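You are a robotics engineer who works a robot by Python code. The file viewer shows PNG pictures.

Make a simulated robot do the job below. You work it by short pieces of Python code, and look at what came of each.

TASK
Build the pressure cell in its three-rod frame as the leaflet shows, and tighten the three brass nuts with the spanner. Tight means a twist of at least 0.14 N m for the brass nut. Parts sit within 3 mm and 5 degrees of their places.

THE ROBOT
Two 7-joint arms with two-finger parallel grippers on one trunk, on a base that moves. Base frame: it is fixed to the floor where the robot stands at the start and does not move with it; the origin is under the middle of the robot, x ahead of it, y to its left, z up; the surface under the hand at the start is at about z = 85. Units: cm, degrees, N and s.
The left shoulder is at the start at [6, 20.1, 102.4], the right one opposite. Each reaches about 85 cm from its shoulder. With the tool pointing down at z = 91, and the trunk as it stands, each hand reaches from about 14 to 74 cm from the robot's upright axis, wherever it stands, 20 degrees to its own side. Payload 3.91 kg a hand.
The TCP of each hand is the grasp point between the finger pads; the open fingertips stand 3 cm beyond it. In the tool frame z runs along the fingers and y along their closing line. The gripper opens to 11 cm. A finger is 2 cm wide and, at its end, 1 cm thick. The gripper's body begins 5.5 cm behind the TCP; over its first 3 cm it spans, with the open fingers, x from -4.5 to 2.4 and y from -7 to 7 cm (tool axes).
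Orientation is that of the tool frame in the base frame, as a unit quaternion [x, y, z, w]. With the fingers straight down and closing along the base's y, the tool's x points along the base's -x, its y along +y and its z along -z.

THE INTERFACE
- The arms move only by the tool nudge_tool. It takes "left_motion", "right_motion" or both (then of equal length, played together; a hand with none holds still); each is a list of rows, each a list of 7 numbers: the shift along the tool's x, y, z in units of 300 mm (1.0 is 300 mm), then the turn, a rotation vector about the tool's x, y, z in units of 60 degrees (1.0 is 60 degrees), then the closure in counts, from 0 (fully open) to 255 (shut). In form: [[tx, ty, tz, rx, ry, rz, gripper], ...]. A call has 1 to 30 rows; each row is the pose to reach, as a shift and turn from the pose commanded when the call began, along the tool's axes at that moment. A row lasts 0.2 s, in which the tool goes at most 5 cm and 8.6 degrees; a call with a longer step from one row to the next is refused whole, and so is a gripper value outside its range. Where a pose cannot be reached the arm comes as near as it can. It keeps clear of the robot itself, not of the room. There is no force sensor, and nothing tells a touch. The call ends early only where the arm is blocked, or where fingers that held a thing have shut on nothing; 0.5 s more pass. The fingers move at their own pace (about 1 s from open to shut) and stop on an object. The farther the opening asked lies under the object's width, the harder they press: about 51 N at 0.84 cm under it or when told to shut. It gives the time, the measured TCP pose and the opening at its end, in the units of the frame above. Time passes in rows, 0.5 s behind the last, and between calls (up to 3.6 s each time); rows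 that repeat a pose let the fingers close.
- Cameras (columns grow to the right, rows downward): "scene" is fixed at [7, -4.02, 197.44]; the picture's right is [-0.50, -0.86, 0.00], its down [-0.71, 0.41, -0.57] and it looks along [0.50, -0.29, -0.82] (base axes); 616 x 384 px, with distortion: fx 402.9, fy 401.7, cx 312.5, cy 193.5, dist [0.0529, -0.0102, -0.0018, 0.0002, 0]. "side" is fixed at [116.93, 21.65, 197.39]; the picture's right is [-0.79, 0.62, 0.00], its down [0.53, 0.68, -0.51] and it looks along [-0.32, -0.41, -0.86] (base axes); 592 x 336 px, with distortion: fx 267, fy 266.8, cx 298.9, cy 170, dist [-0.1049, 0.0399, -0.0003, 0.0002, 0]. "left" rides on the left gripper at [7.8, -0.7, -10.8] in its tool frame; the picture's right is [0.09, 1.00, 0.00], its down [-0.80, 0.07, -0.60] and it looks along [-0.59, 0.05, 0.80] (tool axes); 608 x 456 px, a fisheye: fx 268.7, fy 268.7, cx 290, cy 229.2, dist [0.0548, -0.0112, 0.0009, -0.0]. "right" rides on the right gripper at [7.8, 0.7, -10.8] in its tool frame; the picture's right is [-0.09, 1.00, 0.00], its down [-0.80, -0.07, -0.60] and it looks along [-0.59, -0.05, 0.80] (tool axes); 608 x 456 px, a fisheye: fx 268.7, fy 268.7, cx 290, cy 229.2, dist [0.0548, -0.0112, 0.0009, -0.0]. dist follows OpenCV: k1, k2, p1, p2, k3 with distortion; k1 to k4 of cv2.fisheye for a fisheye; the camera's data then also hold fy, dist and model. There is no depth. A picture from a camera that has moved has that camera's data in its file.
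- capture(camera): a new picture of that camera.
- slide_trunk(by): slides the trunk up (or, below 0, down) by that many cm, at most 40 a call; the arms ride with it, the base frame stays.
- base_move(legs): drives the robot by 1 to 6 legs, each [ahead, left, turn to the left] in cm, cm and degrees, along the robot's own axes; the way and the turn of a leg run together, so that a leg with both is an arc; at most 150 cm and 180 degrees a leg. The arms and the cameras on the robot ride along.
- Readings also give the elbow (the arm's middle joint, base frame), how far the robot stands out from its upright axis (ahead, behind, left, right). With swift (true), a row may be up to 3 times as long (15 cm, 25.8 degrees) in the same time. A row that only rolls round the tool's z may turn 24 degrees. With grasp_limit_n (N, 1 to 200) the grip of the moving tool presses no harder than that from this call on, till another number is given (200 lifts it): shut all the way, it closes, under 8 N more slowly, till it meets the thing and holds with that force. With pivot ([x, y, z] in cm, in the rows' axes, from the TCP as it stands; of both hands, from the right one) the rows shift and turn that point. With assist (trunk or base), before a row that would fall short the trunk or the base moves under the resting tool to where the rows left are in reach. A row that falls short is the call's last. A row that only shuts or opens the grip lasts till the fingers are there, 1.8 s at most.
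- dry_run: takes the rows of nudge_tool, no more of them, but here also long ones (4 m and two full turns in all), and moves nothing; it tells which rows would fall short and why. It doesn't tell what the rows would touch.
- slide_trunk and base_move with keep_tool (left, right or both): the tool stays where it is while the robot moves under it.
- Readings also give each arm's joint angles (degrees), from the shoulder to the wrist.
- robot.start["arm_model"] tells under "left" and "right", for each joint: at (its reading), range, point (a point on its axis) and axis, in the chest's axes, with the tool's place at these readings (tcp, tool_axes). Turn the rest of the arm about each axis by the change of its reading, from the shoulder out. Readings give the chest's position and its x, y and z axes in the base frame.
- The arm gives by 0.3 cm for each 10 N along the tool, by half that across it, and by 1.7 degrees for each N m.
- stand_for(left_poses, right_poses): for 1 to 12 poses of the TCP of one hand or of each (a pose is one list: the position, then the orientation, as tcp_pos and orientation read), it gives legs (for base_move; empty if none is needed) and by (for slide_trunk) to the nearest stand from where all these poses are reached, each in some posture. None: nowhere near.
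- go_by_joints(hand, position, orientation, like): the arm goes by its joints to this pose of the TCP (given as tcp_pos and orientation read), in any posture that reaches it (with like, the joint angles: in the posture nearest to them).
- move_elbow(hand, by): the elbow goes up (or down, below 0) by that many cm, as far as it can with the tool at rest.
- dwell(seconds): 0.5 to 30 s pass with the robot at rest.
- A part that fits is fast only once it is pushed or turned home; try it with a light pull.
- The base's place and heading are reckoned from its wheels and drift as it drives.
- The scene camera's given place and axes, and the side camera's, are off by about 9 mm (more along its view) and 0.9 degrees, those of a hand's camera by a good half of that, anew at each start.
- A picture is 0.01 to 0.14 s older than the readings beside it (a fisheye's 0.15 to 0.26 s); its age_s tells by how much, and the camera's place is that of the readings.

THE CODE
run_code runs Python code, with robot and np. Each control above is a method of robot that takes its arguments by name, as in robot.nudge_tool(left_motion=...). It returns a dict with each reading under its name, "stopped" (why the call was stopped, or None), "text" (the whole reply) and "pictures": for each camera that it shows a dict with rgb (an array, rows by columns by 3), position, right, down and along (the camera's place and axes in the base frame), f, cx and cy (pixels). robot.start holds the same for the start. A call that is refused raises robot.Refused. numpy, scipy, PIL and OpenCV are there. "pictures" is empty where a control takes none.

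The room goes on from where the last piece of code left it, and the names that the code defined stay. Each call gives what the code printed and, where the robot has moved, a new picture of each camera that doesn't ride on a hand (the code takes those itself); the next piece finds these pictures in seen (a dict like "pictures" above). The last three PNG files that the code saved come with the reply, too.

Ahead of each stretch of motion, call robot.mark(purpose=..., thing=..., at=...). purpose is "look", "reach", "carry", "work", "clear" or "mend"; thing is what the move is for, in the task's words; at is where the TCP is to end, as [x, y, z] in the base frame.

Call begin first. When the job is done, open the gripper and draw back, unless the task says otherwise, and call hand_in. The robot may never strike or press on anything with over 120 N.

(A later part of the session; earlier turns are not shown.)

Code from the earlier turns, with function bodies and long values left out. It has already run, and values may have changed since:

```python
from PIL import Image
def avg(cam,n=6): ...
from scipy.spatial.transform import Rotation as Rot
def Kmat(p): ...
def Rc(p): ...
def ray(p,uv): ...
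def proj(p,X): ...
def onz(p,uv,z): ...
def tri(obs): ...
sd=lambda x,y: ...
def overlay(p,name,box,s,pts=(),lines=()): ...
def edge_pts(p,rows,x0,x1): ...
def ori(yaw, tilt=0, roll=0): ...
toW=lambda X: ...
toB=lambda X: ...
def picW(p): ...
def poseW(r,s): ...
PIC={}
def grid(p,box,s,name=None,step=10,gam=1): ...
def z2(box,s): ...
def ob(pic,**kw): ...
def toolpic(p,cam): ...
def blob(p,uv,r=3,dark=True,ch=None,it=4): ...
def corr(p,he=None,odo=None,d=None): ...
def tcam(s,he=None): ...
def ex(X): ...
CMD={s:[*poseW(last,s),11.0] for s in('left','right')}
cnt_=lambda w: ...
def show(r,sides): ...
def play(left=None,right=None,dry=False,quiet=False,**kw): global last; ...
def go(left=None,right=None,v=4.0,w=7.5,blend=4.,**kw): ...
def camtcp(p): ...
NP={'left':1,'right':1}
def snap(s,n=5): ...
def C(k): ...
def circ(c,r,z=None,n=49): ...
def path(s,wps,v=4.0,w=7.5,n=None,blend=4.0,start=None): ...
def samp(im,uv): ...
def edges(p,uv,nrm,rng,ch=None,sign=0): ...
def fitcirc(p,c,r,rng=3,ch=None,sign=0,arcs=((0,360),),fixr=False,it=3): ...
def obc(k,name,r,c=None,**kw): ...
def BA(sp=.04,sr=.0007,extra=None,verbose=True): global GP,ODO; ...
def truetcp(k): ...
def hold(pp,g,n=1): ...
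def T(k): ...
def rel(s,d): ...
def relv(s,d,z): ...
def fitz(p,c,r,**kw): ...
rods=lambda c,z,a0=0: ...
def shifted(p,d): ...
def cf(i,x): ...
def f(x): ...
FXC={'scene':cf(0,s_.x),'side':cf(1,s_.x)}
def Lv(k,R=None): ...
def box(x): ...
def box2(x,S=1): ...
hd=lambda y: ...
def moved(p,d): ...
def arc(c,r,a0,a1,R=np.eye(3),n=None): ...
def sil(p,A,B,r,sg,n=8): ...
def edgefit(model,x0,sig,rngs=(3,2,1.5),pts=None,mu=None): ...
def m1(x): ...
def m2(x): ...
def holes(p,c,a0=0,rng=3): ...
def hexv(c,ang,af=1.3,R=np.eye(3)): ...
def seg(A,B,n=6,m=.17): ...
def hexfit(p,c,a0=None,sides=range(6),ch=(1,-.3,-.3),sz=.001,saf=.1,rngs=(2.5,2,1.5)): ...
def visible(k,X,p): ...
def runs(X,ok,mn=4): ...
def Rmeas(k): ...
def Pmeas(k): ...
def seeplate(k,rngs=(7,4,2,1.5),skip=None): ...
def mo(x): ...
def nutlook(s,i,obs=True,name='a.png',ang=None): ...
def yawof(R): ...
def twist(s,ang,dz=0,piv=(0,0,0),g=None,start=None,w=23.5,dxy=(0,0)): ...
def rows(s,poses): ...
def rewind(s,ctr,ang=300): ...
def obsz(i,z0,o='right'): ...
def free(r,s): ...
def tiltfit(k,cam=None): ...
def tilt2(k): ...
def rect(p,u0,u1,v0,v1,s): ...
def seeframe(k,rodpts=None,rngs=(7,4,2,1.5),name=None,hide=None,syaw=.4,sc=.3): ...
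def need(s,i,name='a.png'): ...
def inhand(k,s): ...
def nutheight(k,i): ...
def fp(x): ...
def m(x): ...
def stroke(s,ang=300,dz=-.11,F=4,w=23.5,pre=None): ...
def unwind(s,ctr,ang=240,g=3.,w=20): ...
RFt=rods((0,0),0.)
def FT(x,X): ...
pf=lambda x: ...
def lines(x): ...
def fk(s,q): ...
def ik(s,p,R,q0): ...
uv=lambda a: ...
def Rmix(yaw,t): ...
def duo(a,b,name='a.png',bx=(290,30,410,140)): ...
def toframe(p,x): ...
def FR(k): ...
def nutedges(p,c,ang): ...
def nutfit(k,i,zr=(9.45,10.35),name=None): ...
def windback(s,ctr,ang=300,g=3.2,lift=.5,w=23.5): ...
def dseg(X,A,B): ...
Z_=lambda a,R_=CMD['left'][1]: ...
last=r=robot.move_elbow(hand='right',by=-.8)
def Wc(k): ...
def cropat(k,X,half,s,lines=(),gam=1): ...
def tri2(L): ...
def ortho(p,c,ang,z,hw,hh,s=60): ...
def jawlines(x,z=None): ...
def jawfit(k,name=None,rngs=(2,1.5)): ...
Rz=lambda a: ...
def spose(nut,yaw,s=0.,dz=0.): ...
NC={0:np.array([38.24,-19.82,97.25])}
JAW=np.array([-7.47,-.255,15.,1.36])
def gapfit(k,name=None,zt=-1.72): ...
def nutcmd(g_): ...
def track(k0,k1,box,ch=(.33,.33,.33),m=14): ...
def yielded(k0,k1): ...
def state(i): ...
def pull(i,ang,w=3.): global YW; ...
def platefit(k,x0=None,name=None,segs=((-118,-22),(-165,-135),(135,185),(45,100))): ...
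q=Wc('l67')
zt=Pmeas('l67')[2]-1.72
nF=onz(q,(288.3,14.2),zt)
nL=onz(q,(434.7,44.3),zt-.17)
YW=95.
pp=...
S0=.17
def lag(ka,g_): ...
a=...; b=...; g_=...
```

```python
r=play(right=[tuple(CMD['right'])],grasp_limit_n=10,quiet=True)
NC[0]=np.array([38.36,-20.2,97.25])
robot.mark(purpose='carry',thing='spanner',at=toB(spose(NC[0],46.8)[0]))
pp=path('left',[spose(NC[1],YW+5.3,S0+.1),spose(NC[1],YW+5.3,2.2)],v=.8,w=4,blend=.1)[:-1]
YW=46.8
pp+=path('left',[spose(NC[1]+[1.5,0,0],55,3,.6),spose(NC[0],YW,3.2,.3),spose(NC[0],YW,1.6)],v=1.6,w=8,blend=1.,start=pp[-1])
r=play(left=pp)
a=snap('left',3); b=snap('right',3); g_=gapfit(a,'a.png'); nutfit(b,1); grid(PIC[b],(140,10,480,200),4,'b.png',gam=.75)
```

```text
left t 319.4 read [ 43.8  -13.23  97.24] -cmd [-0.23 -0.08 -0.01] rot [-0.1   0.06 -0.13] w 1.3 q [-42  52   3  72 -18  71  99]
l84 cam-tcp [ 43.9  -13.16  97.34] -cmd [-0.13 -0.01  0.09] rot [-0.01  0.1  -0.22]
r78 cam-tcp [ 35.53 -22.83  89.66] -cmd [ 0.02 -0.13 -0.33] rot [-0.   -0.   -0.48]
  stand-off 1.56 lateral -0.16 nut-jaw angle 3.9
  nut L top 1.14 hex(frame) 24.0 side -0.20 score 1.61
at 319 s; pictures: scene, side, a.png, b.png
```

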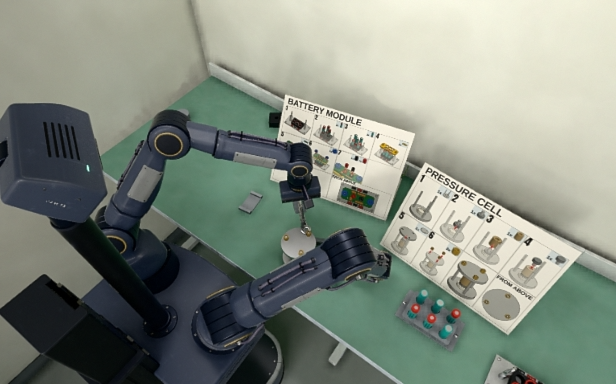

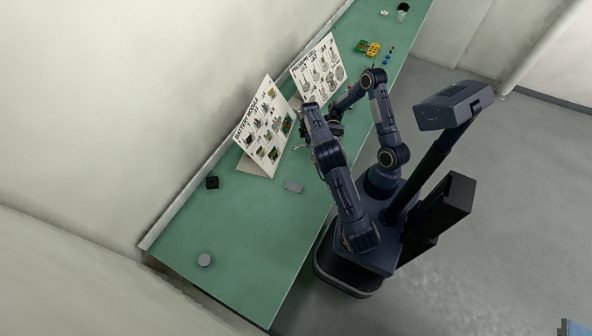

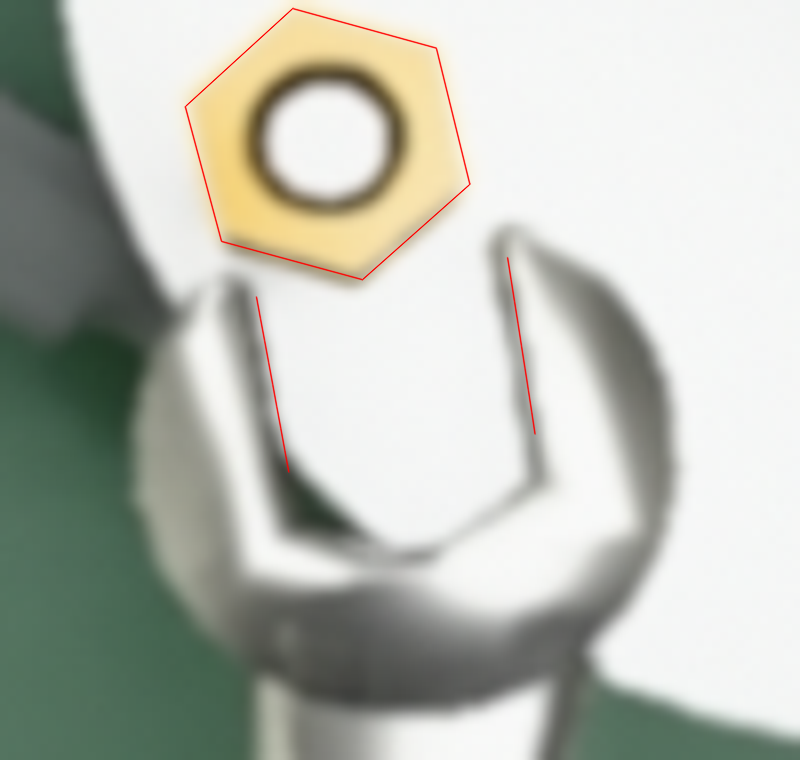

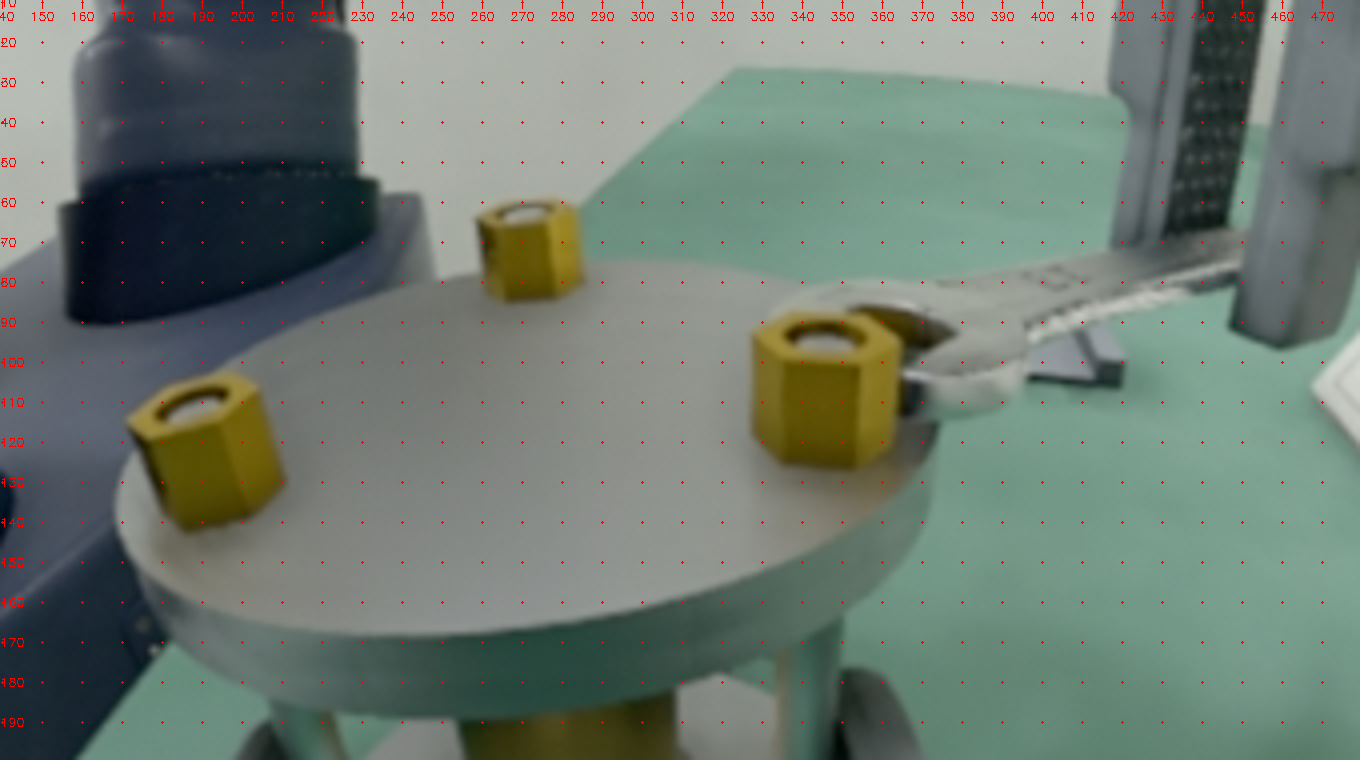

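```python
JAW=np.array([-7.46,-.32,15.4,1.36]); g_=gapfit(a); NC[0]=nutcmd(g_); print(NC[0]); YW+=2.3
robot.mark(purpose='work',thing='brass nut',at=toB(spose(NC[0],YW)[0]))
r=go(left=[spose(NC[0],YW,1.55),spose(NC[0],YW,1.1)],v=.25,blend=.1)
a=snap('left',3); g_=gapfit(a,'a.png')
```

```text
stand-off 1.55 lateral -0.10 nut-jaw angle 3.6
[ 38.52 -20.24  97.25]
  left t 321.0 read [ 43.44 -13.4   97.38] -cmd [-0.2  -0.01  0.13] rot [ 0.03  0.25 -0.34] w 1.3 q [-43  52   3  72 -17  71 101]
l85 cam-tcp [ 43.56 -13.42  97.36] -cmd [-0.08 -0.02  0.11] rot [ 0.14  0.25 -0.22]
  stand-off 0.98 lateral 0.04 nut-jaw angle -2.6
at 321 s; pictures: scene, side, a.png
```

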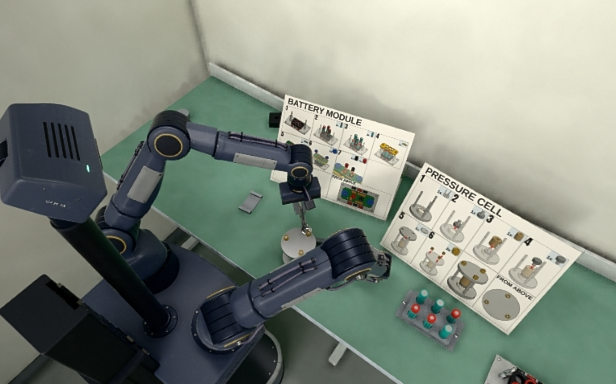

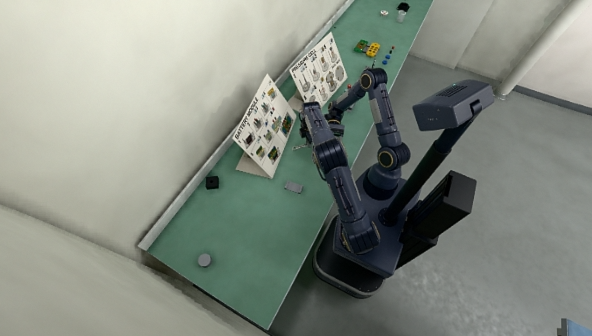

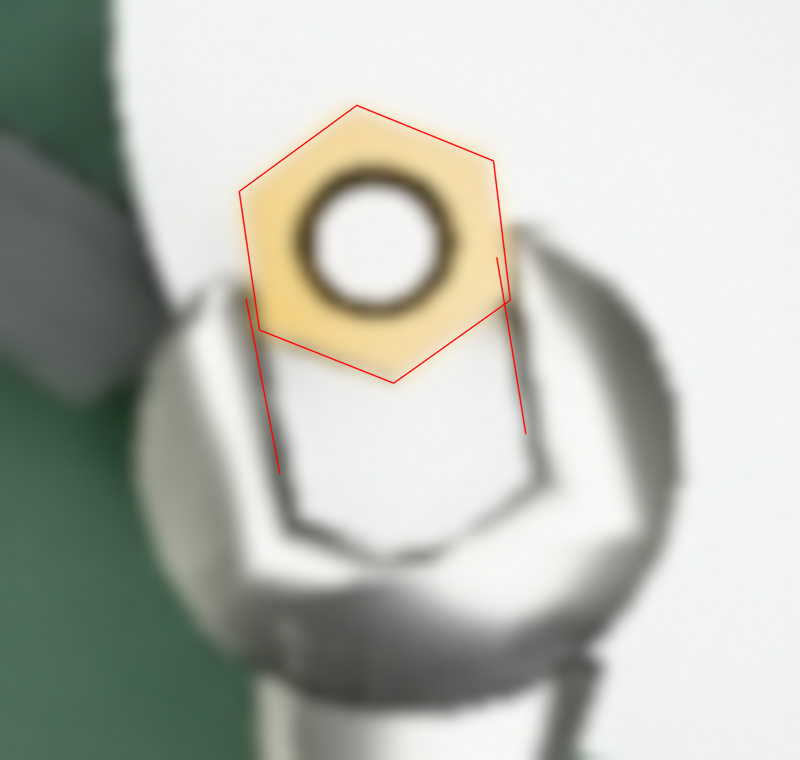

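```python
NC[0]=np.array([38.49,-20.19,97.25]); S0=.17
r=go(left=[spose(NC[0],YW,S0)],v=.35); a=snap('left',2); g_=gapfit(a,'a.png'); print(nutcmd(g_)); assert g_[0]<.45
r=play(right=[tuple(CMD['right'])],grasp_limit_n=3,quiet=True)
B0=snap('right',3); A0=a
for st in(12,13,13,13,12):
    r=pull(0,st,w=4); a,b,g_,y=state(0); print('  lag %.1f'%lag(a,g_))
    if y>1 or g_[0]>.5: break
grid(PIC[b],(140,10,520,290),4,'b.png',gam=.75)
```

```text
left t 322.3 read [ 43.09 -14.33  97.35] -cmd [-0.12 -0.14  0.1 ] rot [ 0.12  0.19 -0.12] w 1.3 q [-44  53   3  72 -17  71 102]
l86 cam-tcp [ 43.04 -14.2   97.41] -cmd [-0.17 -0.01  0.16] rot [ 0.1   0.16 -0.18]
  stand-off 0.21 lateral 0.02 nut-jaw angle -1.1
[ 38.45 -20.22  97.25]
r79 cam-tcp [ 35.53 -22.83  89.66] -cmd [ 0.02 -0.14 -0.33] rot [-0.   -0.   -0.44]
  left t 324.5 read [ 44.08 -15.22  97.4 ] -cmd [-0.27  0.08  0.15] rot [-0.11  0.23  0.31] w 1.3 q [-42  55   6  67 -20  74  92]
l87 cam-tcp [ 44.31 -15.23  97.41] -cmd [-0.04  0.07  0.16] rot [0.   0.28 0.44]
r80 cam-tcp [ 35.63 -22.9   89.82] -cmd [ 0.12 -0.21 -0.17] rot [-0.12  0.07 -0.35]
  stand-off 0.12 lateral -0.01 nut-jaw angle 0.2
  yaw 37.1 bg [-0.02 -0.32] other nuts [array([ 0.08, -0.02]), array([ 0.02, -0.04])] feet [ 0.07 -0.1 ] [-0.06 -0.11] spanner in grip [ 0.01 -0.07  0.93] w 1.3 7.38
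  lag 3.9
  left t 325.9 read [ 45.09 -16.82  97.43] -cmd [-0.21 -0.08  0.18] rot [0.16 0.32 0.08] w 1.28 q [-41  59   9  61 -22  77  79]
l88 cam-tcp [ 45.15 -16.7   97.41] -cmd [-0.15  0.05  0.16] rot [0.14 0.21 0.09]
r81 cam-tcp [ 35.63 -22.9   89.81] -cmd [ 0.12 -0.21 -0.17] rot [-0.13  0.07 -0.32]
  stand-off 0.12 lateral -0.02 nut-jaw angle 0.6
  yaw 24.1 bg [ 0.06 -0.31] other nuts [array([ 0.18, -0.02]), array([ 0.06, -0.03])] feet [-0.02  0.01] [-0.03 -0.11] spanner in grip [ 0.12 -0.23  0.81] w 1.28 7.38
  lag 4.8
  left t 327.3 read [ 45.77 -18.45  97.49] -cmd [-0.13 -0.08  0.24] rot [0.11 0.23 0.1 ] w 1.28 q [-41  62  11  56 -24  79  67]
l89 cam-tcp [ 45.77 -18.4   97.33] -cmd [-0.13 -0.04  0.08] rot [0.12 0.27 0.13]
r82 cam-tcp [ 35.63 -22.91  89.82] -cmd [ 0.12 -0.21 -0.17] rot [-0.12  0.07 -0.31]
  stand-off 0.13 lateral -0.03 nut-jaw angle 1.3
  yaw 11.1 bg [ 0.08 -0.37] other nuts [array([ 0.25, -0.02]), array([ 0.11, -0.05])] feet [-0.04 -0.05] [-0.09 -0.17] spanner in grip [4.48 0.04 0.61] w 1.28 7.38
  lag 4.3
  left t 328.9 read [ 46.05 -20.11  97.46] -cmd [-0.07 -0.04  0.21] rot [0.19 0.12 0.04] w 1.28 q [-41  65  14  51 -26  82  55]
l90 cam-tcp [ 45.93 -20.11  97.35] -cmd [-0.19 -0.04  0.1 ] rot [0.12 0.3  0.13]
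r83 cam-tcp [ 35.63 -22.91  89.82] -cmd [ 0.11 -0.21 -0.17] rot [-0.12  0.08 -0.31]
  stand-off 0.13 lateral -0.07 nut-jaw angle 4.4
  yaw -1.9 bg [ 0.04 -0.36] other nuts [array([ 0.29, -0.02]), array([ 0.09, -0.04])] feet [-0.04 -0.05] [-0.03 -0.09] spanner in grip [ 5.16 -0.24  0.54] w 1.28 7.38
  lag 5.2
  left t 330.2 read [ 45.87 -21.64  97.32] -cmd [-0.11  0.03  0.07] rot [0.26 0.25 0.32] w 1.28 q [-42  68  15  47 -27  84  44]
l91 cam-tcp [ 45.82 -21.72  97.37] -cmd [-0.16 -0.06  0.12] rot [0.26 0.21 0.41]
r84 cam-tcp [ 35.63 -22.9   89.82] -cmd [ 0.12 -0.21 -0.17] rot [-0.11  0.08 -0.32]
  stand-off 0.14 lateral -0.08 nut-jaw angle 3.0
  yaw -13.9 bg [-0.01 -0.28] other nuts [array([ 0.34, -0.01]), array([ 0.11, -0.06])] feet [-0.01  0.08] [-0.   -0.13] spanner in grip [ 5.21 -0.24  0.51] w 1.28 7.38
  lag 5.1
at 330 s; pictures: scene, side, a.png, b.png
```

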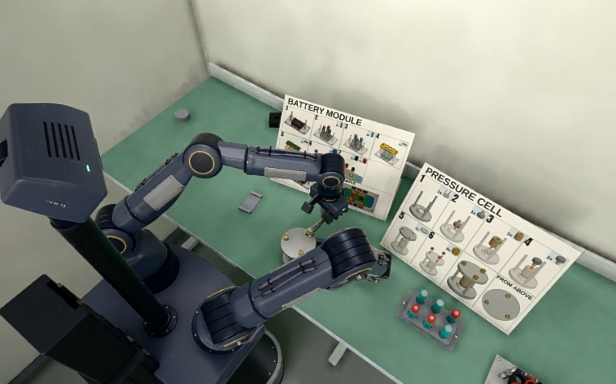

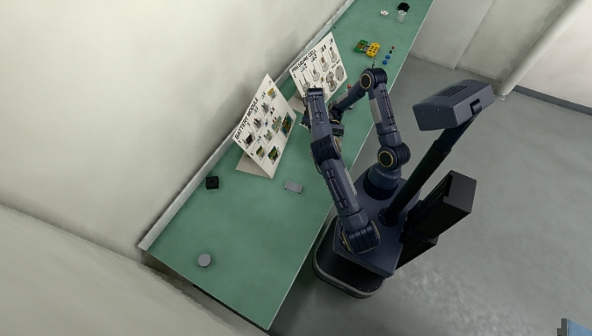

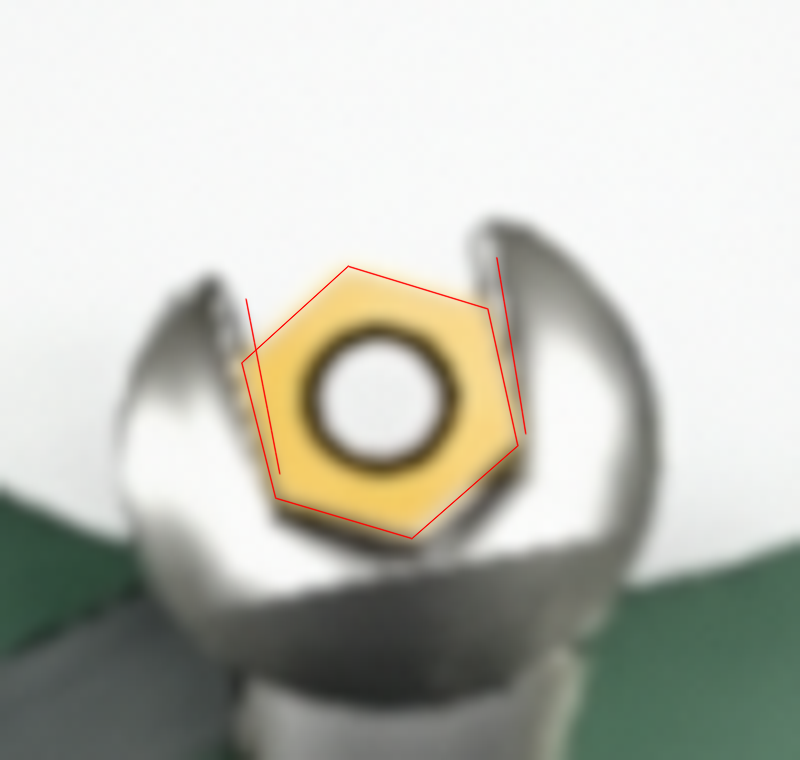

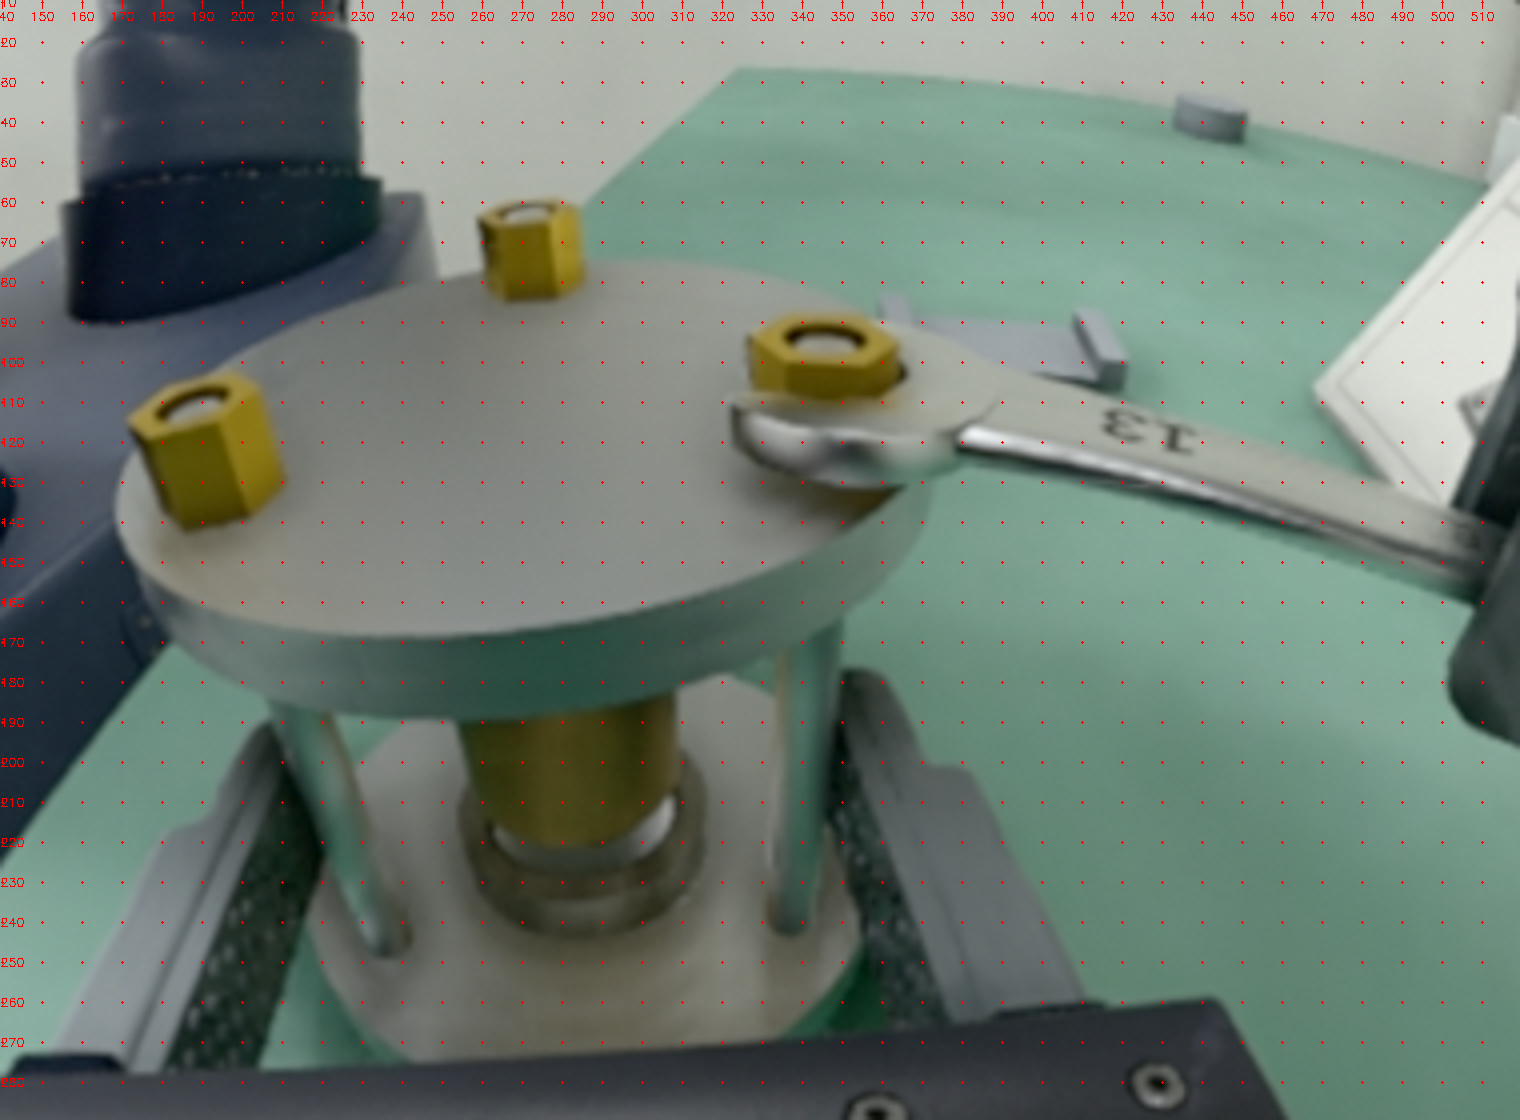

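```python
def loads(dl,e,kn,kp,N=24):
    Xn=np.array([[1,r[0],r[1]] for r in RFt]); t=np.arange(N)*2*np.pi/N; Xp=np.c_[np.ones(N),e*np.cos(t),e*np.sin(t)]; u=np.linalg.solve(Xn,dl)-[1e-4,0,0]
    for _ in range(30):
        an=(dl-Xn@u)>-1e-9; ap=(Xp@u)>0; K=kn*Xn[an].T@Xn[an]+kp/N*Xp[ap].T@Xp[ap]+1e-6*np.eye(3); un=np.linalg.solve(K,kn*Xn[an].T@dl[an]+1e-6*u)
        if np.abs(un-u).max()<1e-7: break
        u=un
    return kn*np.clip(dl-Xn@u,0,None)
pc=.125/360; rs=np.random.RandomState(0); keep=[]
for _ in range(40000):
    e=rs.uniform(.6,2.); kn=10**rs.uniform(.6,2.3); kp=10**rs.uniform(1,3); d0=np.array([-.105,.06,-.06])+rs.uniform(0,.06)+rs.randn(3)*.012
    L_=lambda f,l,r_:loads(d0+pc*np.array([f,l,r_]),e,kn,kp)
    if not .05<L_(0,0,0)[2]<.16: continue
    if not .35<L_(60,35,0)[1]<.8: continue
    if not .03<L_(90,35,0)[0]-L_(30,0,0)[0]<.13 or L_(118,35,0)[0]>.35: continue
    keep.append((e,kn,kp,d0))
print(len(keep))
for sq in[(0,0,0),(60,0,0),(60,35,0),(118,35,0),(118,35,25),(118,35,85),(175,35,0),(175,35,25),(175,35,85),(235,35,0),(235,35,85)]:
    A_=np.array([loads(d0+pc*np.array(sq),e,kn,kp) for e,kn,kp,d0 in keep[:200]]); print(sq,np.percentile(A_,5,axis=0),np.median(A_,0),np.percentile(A_,95,axis=0))
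Image.fromarray(np.hstack([grid(PIC[k],(240,175,330,255),7,gam=.6) for k in('r48','r62','r84')])).save('a.png')
```

```text
2264
(0, 0, 0) [0.03 0.18 0.08] [0.07 0.28 0.13] [0.12 0.36 0.16]
(60, 0, 0) [0.06 0.25 0.09] [0.1  0.32 0.14] [0.16 0.42 0.18]
(60, 35, 0) [0.08 0.35 0.13] [0.14 0.41 0.18] [0.21 0.55 0.24]
(118, 35, 0) [0.11 0.39 0.12] [0.19 0.47 0.19] [0.28 0.65 0.27]
(118, 35, 25) [0.11 0.4  0.14] [0.19 0.5  0.21] [0.29 0.7  0.31]
(118, 35, 85) [0.1  0.43 0.18] [0.19 0.57 0.29] [0.33 0.85 0.45]
(175, 35, 0) [0.15 0.42 0.11] [0.25 0.54 0.2 ] [0.38 0.77 0.33]
(175, 35, 25) [0.15 0.43 0.13] [0.25 0.57 0.22] [0.38 0.83 0.37]
(175, 35, 85) [0.13 0.45 0.18] [0.26 0.64 0.3 ] [0.43 0.99 0.51]
(235, 35, 0) [0.2  0.44 0.1 ] [0.33 0.61 0.21] [0.51 0.92 0.38]
(235, 35, 85) [0.18 0.48 0.16] [0.35 0.71 0.31] [0.59 1.13 0.58]
at 330 s; pictures: a.png
```

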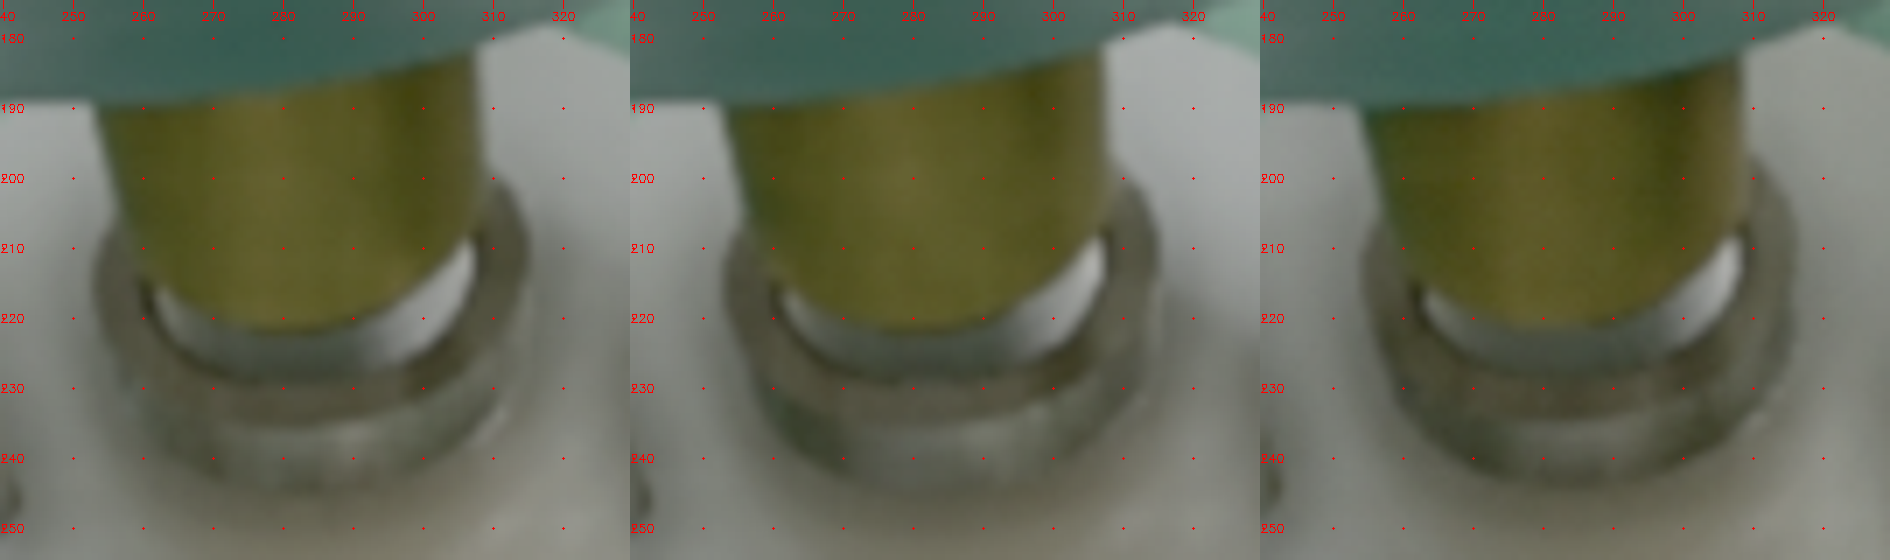

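```python
def reseat(i,back=60,lg=5.):
    global YW
    pp=path('left',[spose(NC[i],YW+lg-.4,S0+.1),spose(NC[i],YW+lg-.4,1.9)],v=.8,w=4,blend=.1)[:-1]; y0=YW+lg; YW=y0+back
    pp+=path('left',[spose(NC[i],y,2.1) for y in np.linspace(y0,YW,7)[1:-1]]+[spose(NC[i],YW,1.9),spose(NC[i],YW,1.62)],v=1.6,w=8,blend=.3,start=pp[-1])
    return play(left=pp)
def seat(i,zt=-1.72,gain=.9):
    a=snap('left',3); g_=gapfit(a,'a.png',zt=zt); assert abs(g_[1])<.3 and abs(g_[2])<4
    nl=uv(YW+JAW[2]+90); N=NC[i]+nl*((nutcmd((g_[0],g_[1]*gain))-NC[i])@nl); ds=g_[0]-(spose(N,YW)[0]-CMD['left'][0])@-uv(YW+JAW[2])
    r=go(left=[spose(N,YW,1.52-ds*.5),spose(N,YW,1.12-ds*.5)],v=.25,blend=.1)
    a=snap('left',3); g_=gapfit(a,'a.png',zt=zt)
    if g_[0]>1.27: return False
    r=go(left=[spose(NC[i],YW,S0)],v=.35); a=snap('left',2); g_=gapfit(a,'a.png',zt=zt); print(nutcmd(g_)); return g_[0]<.45
def tighten(i,steps):
    global B0,A0,a,b,g_
    B0=snap('right',3); A0='l%d'%NP['left']
    for st in steps:
        r=pull(i,st,w=4.5); a,b,g_,y=state(i); print('  lag %.1f'%lag(a,g_),'hand lag %.2f'%(((yawof(Rmeas(a))-YW+180)%360-180)/.9))
        if y>1 or g_[0]>.5: break
    grid(PIC[b],(140,10,520,290),4,'b.png',gam=.75); return y>1
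JAW[1]=-.335; NC[0]=np.array([38.47,-20.19,97.25])
r=reseat(0); ok=seat(0)
if ok: print(tighten(0,(21,21,21)))
```

```text
left t 333.7 read [ 43.36 -12.66  97.21] -cmd [-0.18  0.03 -0.04] rot [0.18 0.29 0.07] w 1.27 q [-42  51   3  74 -18  71 104]
l92 cam-tcp [ 43.43 -12.67  97.31] -cmd [-0.11  0.02  0.06] rot [0.03 0.2  0.03]
  stand-off 1.67 lateral 0.05 nut-jaw angle -1.4
  left t 334.8 read [ 43.18 -13.13  97.49] -cmd [-0.11  0.02  0.24] rot [0.18 0.29 0.07] w 1.27 q [-42  51   3  73 -18  71 104]
l93 cam-tcp [ 43.1  -13.26  97.59] -cmd [-0.19 -0.11  0.34] rot [-0.05  0.29  0.01]
  stand-off 1.18 lateral 0.02 nut-jaw angle 0.4
  left t 336.1 read [ 42.76 -13.94  97.27] -cmd [-0.21  0.08  0.02] rot [0.12 0.2  0.2 ] w 1.27 q [-43  52   3  73 -18  71 105]
l94 cam-tcp [ 42.98 -14.    97.22] -cmd [ 0.02  0.02 -0.03] rot [0.04 0.19 0.19]
  stand-off 0.33 lateral 0.03 nut-jaw angle -1.8
[ 38.38 -20.33  97.25]
r85 cam-tcp [ 35.62 -22.91  89.82] -cmd [ 0.11 -0.21 -0.17] rot [-0.12  0.07 -0.19]
  left t 338.1 read [ 44.84 -15.91  97.26] -cmd [-0.04  0.12  0.01] rot [-0.1   0.4   0.27] w 1.28 q [-41  57   8  64 -21  75  85]
l95 cam-tcp [ 44.81 -16.    97.49] -cmd [-0.07  0.03  0.24] rot [-0.05  0.35  0.3 ]
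r86 cam-tcp [ 35.62 -22.9   89.82] -cmd [ 0.1  -0.21 -0.17] rot [-0.1   0.08 -0.22]
  stand-off 0.17 lateral -0.04 nut-jaw angle 1.0
  yaw 30.1 bg [-0.04 -0.07] other nuts [array([ 0.02, -0.03]), array([0.05, 0.03])] feet [-0.02 -0.05] [ 0.02 -0.09] spanner in grip [-0.24 -0.63  0.85] w 1.28 7.38
  lag 4.9 hand lag 0.29
  left t 339.9 read [ 45.87 -18.44  97.36] -cmd [-0.07  0.17  0.11] rot [-0.05  0.25  0.71] w 1.29 q [-41  62  11  56 -24  79  65]
l96 cam-tcp [ 45.83 -18.46  97.37] -cmd [-0.1   0.15  0.12] rot [-0.15  0.27  0.61]
r87 cam-tcp [ 35.61 -22.9   89.82] -cmd [ 0.1  -0.21 -0.17] rot [-0.09  0.08 -0.26]
  stand-off 0.18 lateral -0.08 nut-jaw angle 1.4
  yaw 9.1 bg [-0.04 -0.  ] other nuts [array([ 0.11, -0.05]), array([0.13, 0.01])] feet [-0.07  0.01] [ 0.02 -0.13] spanner in grip [ 3.75 -0.55  0.61] w 1.29 7.38
  lag 5.8 hand lag 0.66
  left t 341.7 read [ 45.88 -21.54  97.48] -cmd [-0.13 -0.15  0.23] rot [0.26 0.   0.68] w 1.31 q [-42  68  16  47 -28  84  46]
l97 cam-tcp [ 45.94 -21.41  97.48] -cmd [-0.07 -0.02  0.23] rot [ 0.27 -0.02  0.79]
r88 cam-tcp [ 35.5  -22.87  89.98] -cmd [-0.01 -0.17 -0.  ] rot [-0.05 -0.   -0.01]
  stand-off 0.18 lateral -0.17 nut-jaw angle 4.4
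  yaw -11.9 bg [1.14 0.82] other nuts [array([3.61, 0.45]), array([0.6 , 0.02])] feet [ 0.06 -0.19] [0.35 1.53] spanner in grip [-3.05  0.16  0.47] w 1.31 7.37
  lag 6.4 hand lag 0.74
True
at 342 s; pictures: scene, side, a.png, b.png
```

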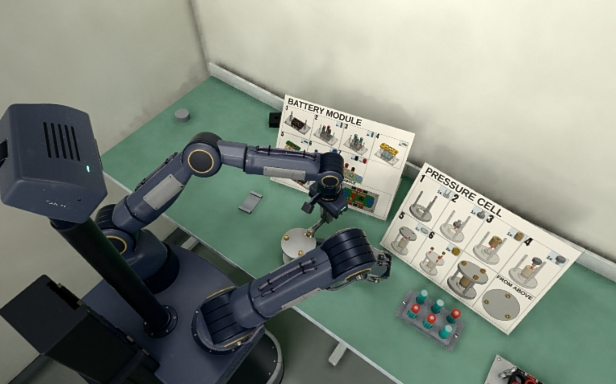

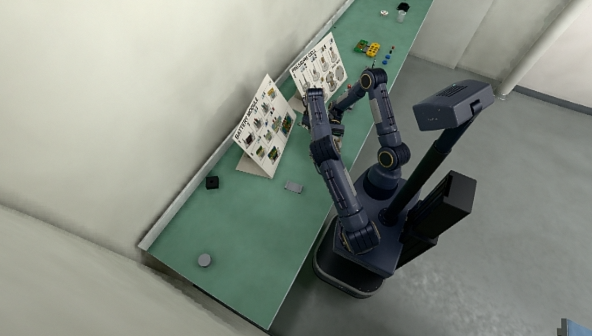

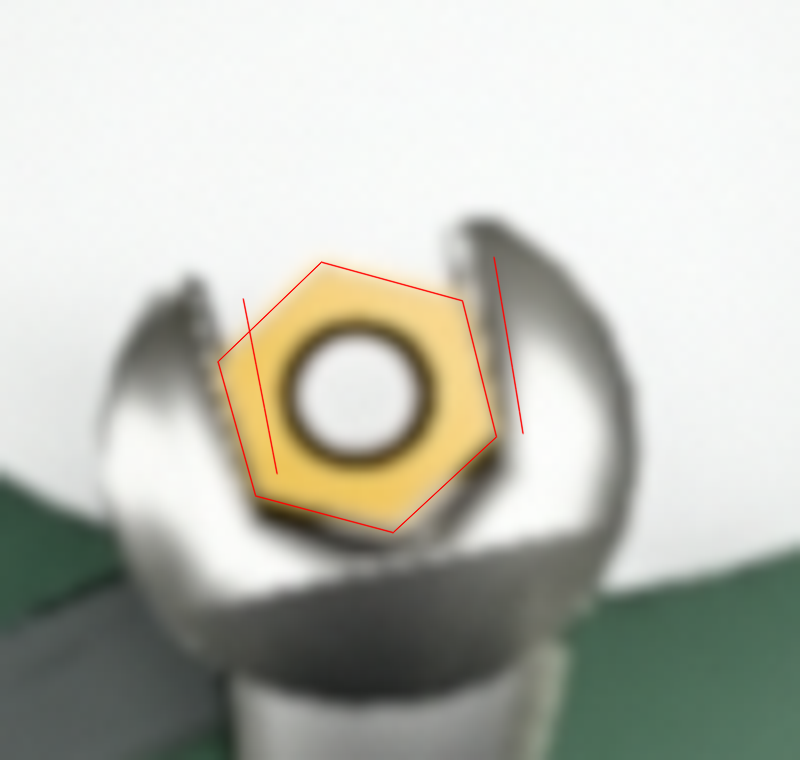

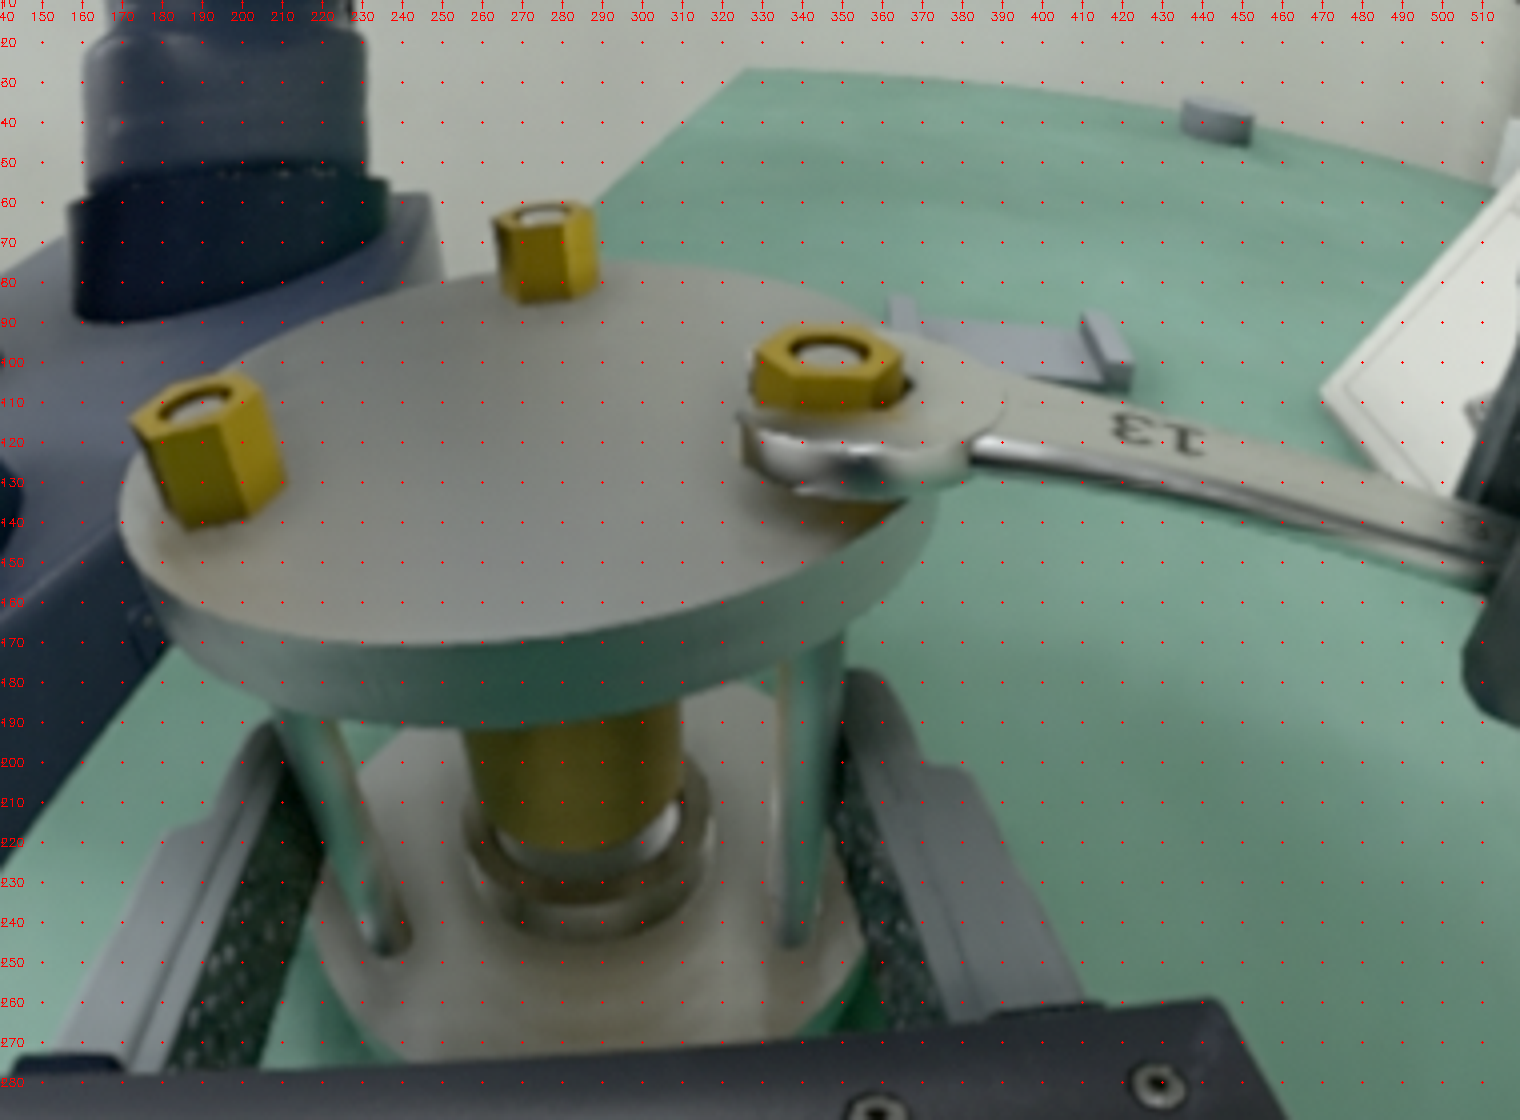

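```python
qR=np.array(last['right_joint angles']); P_=fk('right',qR)[2]; print(P_)
def rings(A,B,r,n=3):
    ax=(B-A)/np.linalg.norm(B-A); e1=np.cross(ax,[.1,0,1]); e1/=np.linalg.norm(e1); Rm=np.c_[e1,np.cross(ax,e1),ax]
    return [arc(c,r,0,360,Rm,n=37) for c in np.linspace(A,B,n)]
Ls=rings(P_[0],P_[1],7.)+rings(P_[2],P_[3],5.)
def fx(c): q=dict(FXC[c]); q['rgb']=(255*(seen[c]['rgb']/255.)**.6).astype(np.uint8); return q
overlay(fx('scene'),'a.png',(150,130,420,384),4,[],Ls)
q=Wc(b); q['rgb']=(255*(q['rgb']/255.)**.5).astype(np.uint8); overlay(q,'b.png',(0,0,260,260),4,[],rings(P_[0],P_[1],7.))
overlay(fx('side'),'c.png',(290,50,460,250),5,[],Ls)
```

```text
[[  5.88 -14.57  87.23]
 [  5.86 -20.07 102.35]
 [ 12.02 -25.56 108.25]
 [ 26.38 -38.38 122.03]
 [ 31.26 -39.29 113.36]
 [ 41.63 -41.25  94.96]
 [ 39.52 -34.8   93.24]]
at 342 s; pictures: a.png, b.png, c.png
```

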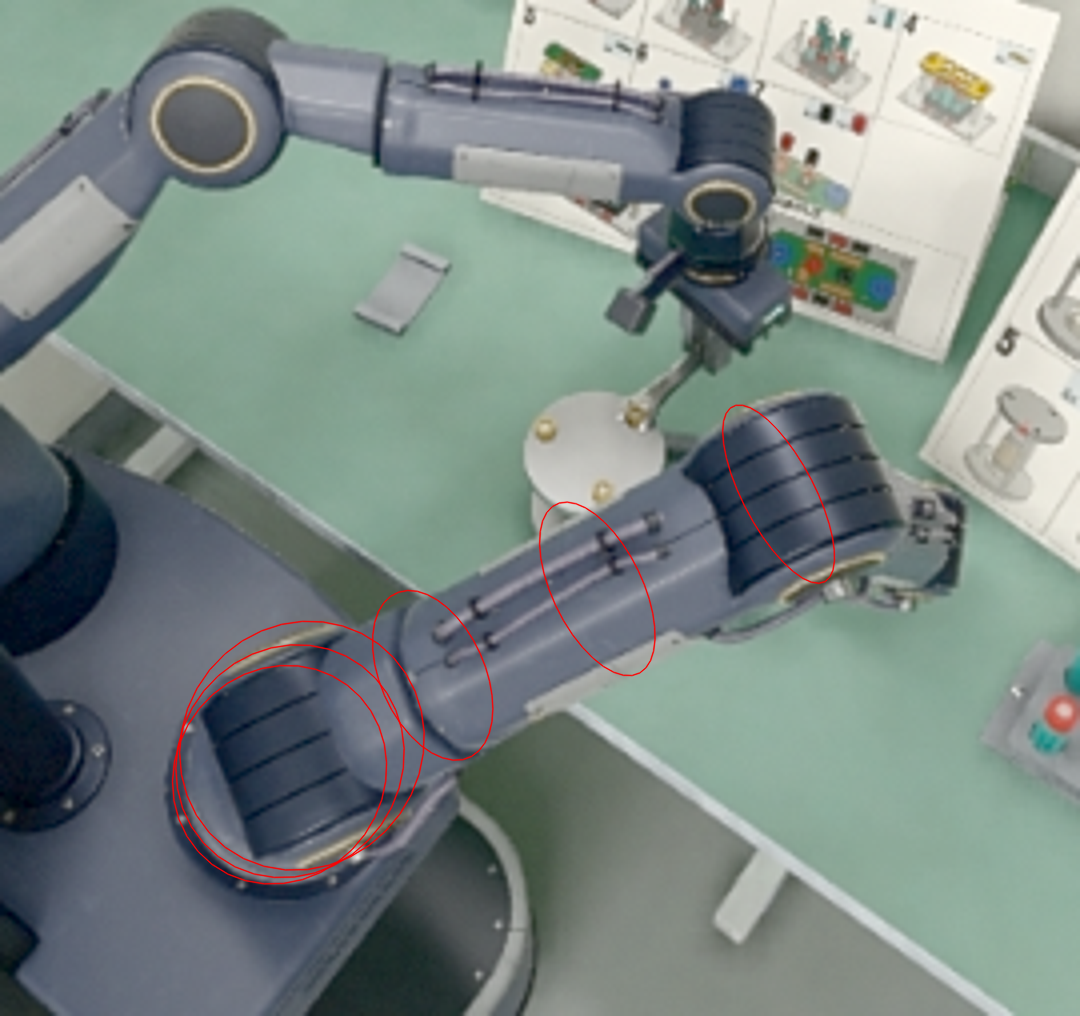

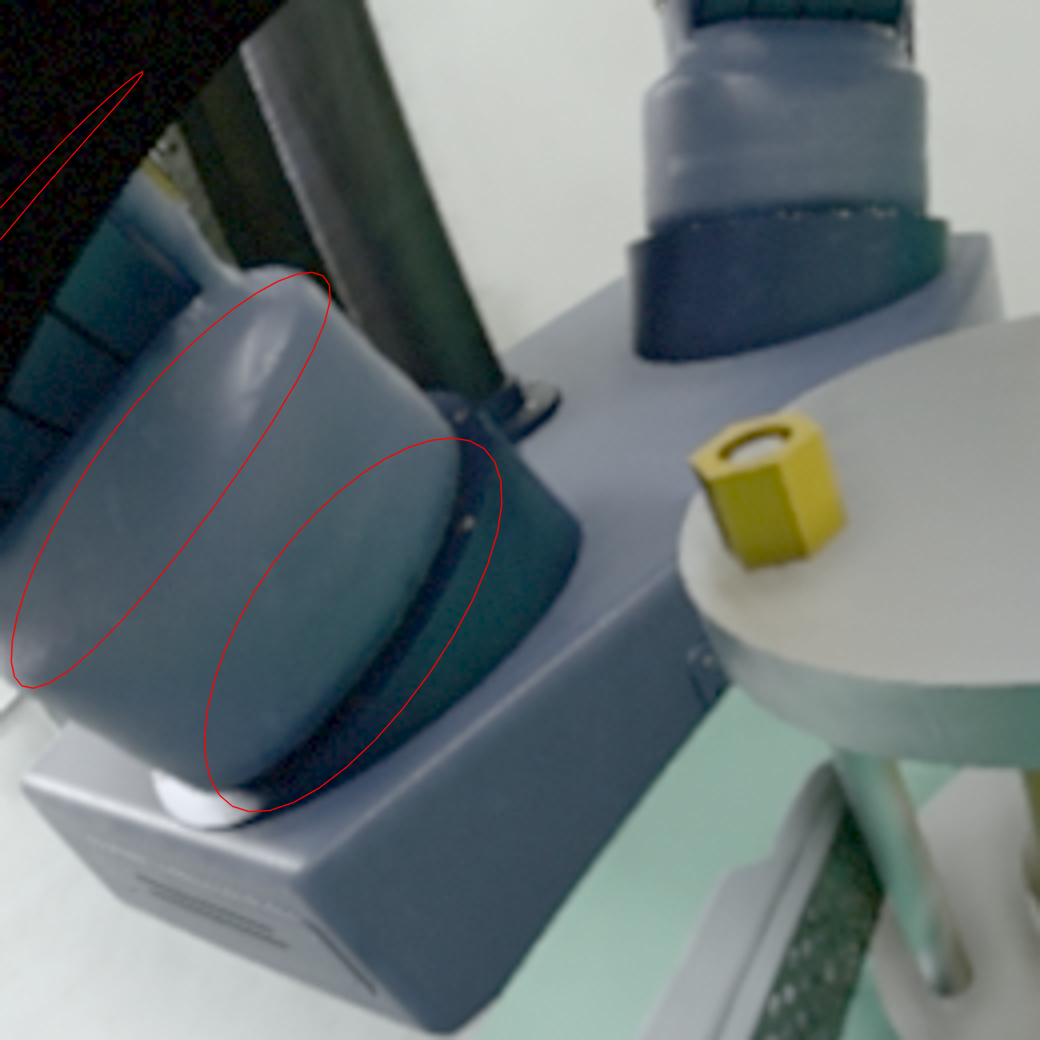

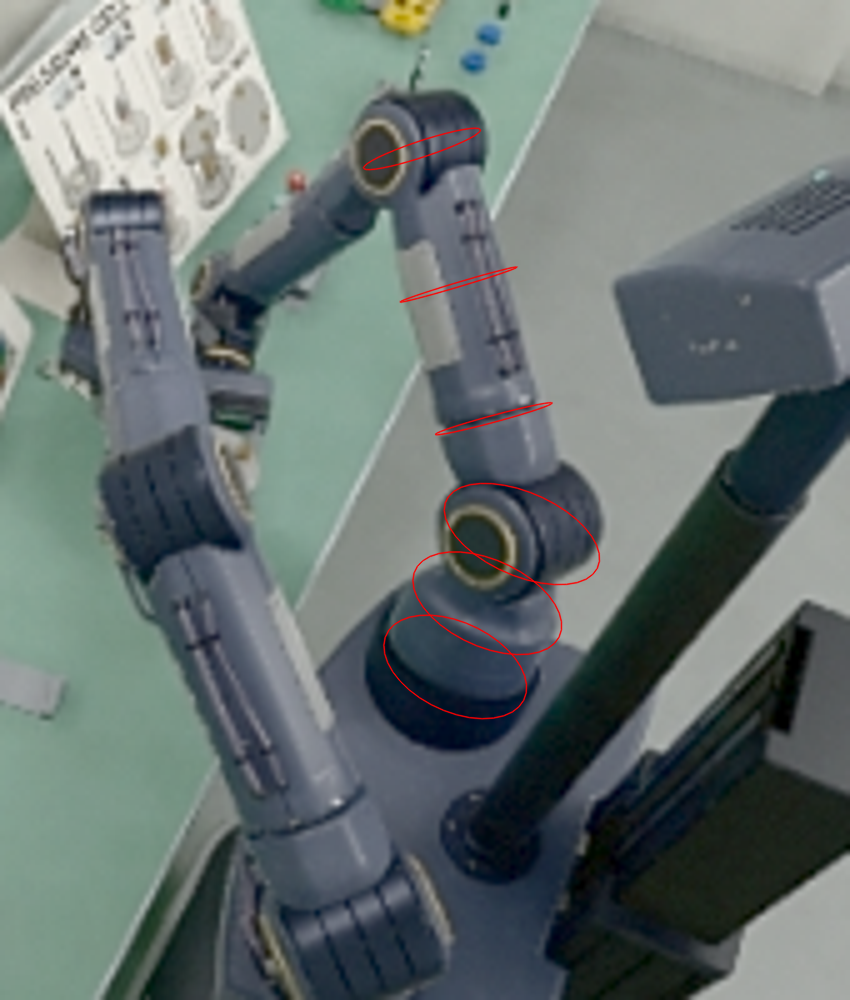

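```python
NC[2]=np.array([32.02,-21.86,97.38])
def armR(drop):
    S_,W_=P_[1],P_[5]; ax=(W_-S_)/np.linalg.norm(W_-S_)
    for an in np.arange(0,80,.5):
        Q=(P_-S_)@Rot.from_rotvec(ax*an,degrees=True).as_matrix().T+S_
        if P_[3][2]-Q[3][2]>=drop: break
    return [('base',P_[0],(P_[0]+P_[1])/2+[0,-.3,1],7.2),('shoulder',P_[1],P_[1]+1e-3,8.3),('upper',P_[1],Q[3],5.2),('elbow',Q[3],Q[3]+1e-3,6.5),('fore',Q[3],W_,4.5)],Q[3]
HP={'body':[(x,y,z) for x in(-2.4,2.4) for y in(-7,-3.5,0,3.5,7) for z in(-5.5,-8.5,-11)]+[(-4.7,y,z) for y in(-2.5,2.5) for z in(-5.5,-11)],'wrist':[(4.6*np.cos(t),4.6*np.sin(t),z) for t in np.arange(0,6.28,.5) for z in(-18,-22)]+[(3.4*np.cos(t),3.4*np.sin(t),-14) for t in np.arange(0,6.28,.5)],'ring':[(-9.1,0,2.3),(-8,1.3,2.3),(-8,-1,2.3)]}
def clear_(pose,caps):
    return min((round(dseg(pose[0]+pose[1]@np.array(X),A,B)-rad,1),h,nm) for h in HP for X in HP[h] for nm,A,B,rad in caps)
for drop in(0,2,4,6):
    caps,el=armR(drop); print(drop,el,[(y,)+clear_(spose(NC[2],y,2.0),caps) for y in(132,150,166,192)])
for y in(-168,-194,-228,-259):
    q0=np.array([-32,60,50,85,-50,80,y+90.]); q,e=ik('left',*spose(NC[2],y,.2)[:2],q0); print(y,np.round(q),round(e,2))
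```

```text
0 [ 26.38 -38.38 122.03] [(132, np.float64(4.2), 'body', 'upper'), (150, np.float64(0.9), 'body', 'upper'), (166, np.float64(-0.4), 'body', 'upper'), (192, np.float64(-1.5), 'wrist', 'upper')]
2 [ 23.08 -43.23 119.96] [(132, np.float64(4.3), 'body', 'shoulder'), (150, np.float64(2.8), 'body', 'upper'), (166, np.float64(0.8), 'ring', 'base'), (192, np.float64(1.0), 'body', 'upper')]
4 [ 21.09 -45.9  117.98] [(132, np.float64(4.3), 'body', 'shoulder'), (150, np.float64(3.0), 'ring', 'base'), (166, np.float64(0.8), 'ring', 'base'), (192, np.float64(2.1), 'body', 'upper')]
6 [ 19.51 -47.85 115.95] [(132, np.float64(4.3), 'body', 'shoulder'), (150, np.float64(3.0), 'ring', 'base'), (166, np.float64(0.8), 'ring', 'base'), (192, np.float64(3.0), 'body', 'upper')]
-168 [-41.  64.  49.  79. -48.  81. -70.] 0.0
-194 [-36.  60.  50.  87. -48.  78. -95.] 0.0
-228 [ -30.   56.   51.   93.  -47.   77. -131.] 0.0
-259 [ -25.   55.   51.   92.  -48.   78. -168.] 0.0
at 342 s; pictures: none, as the robot has not moved
```

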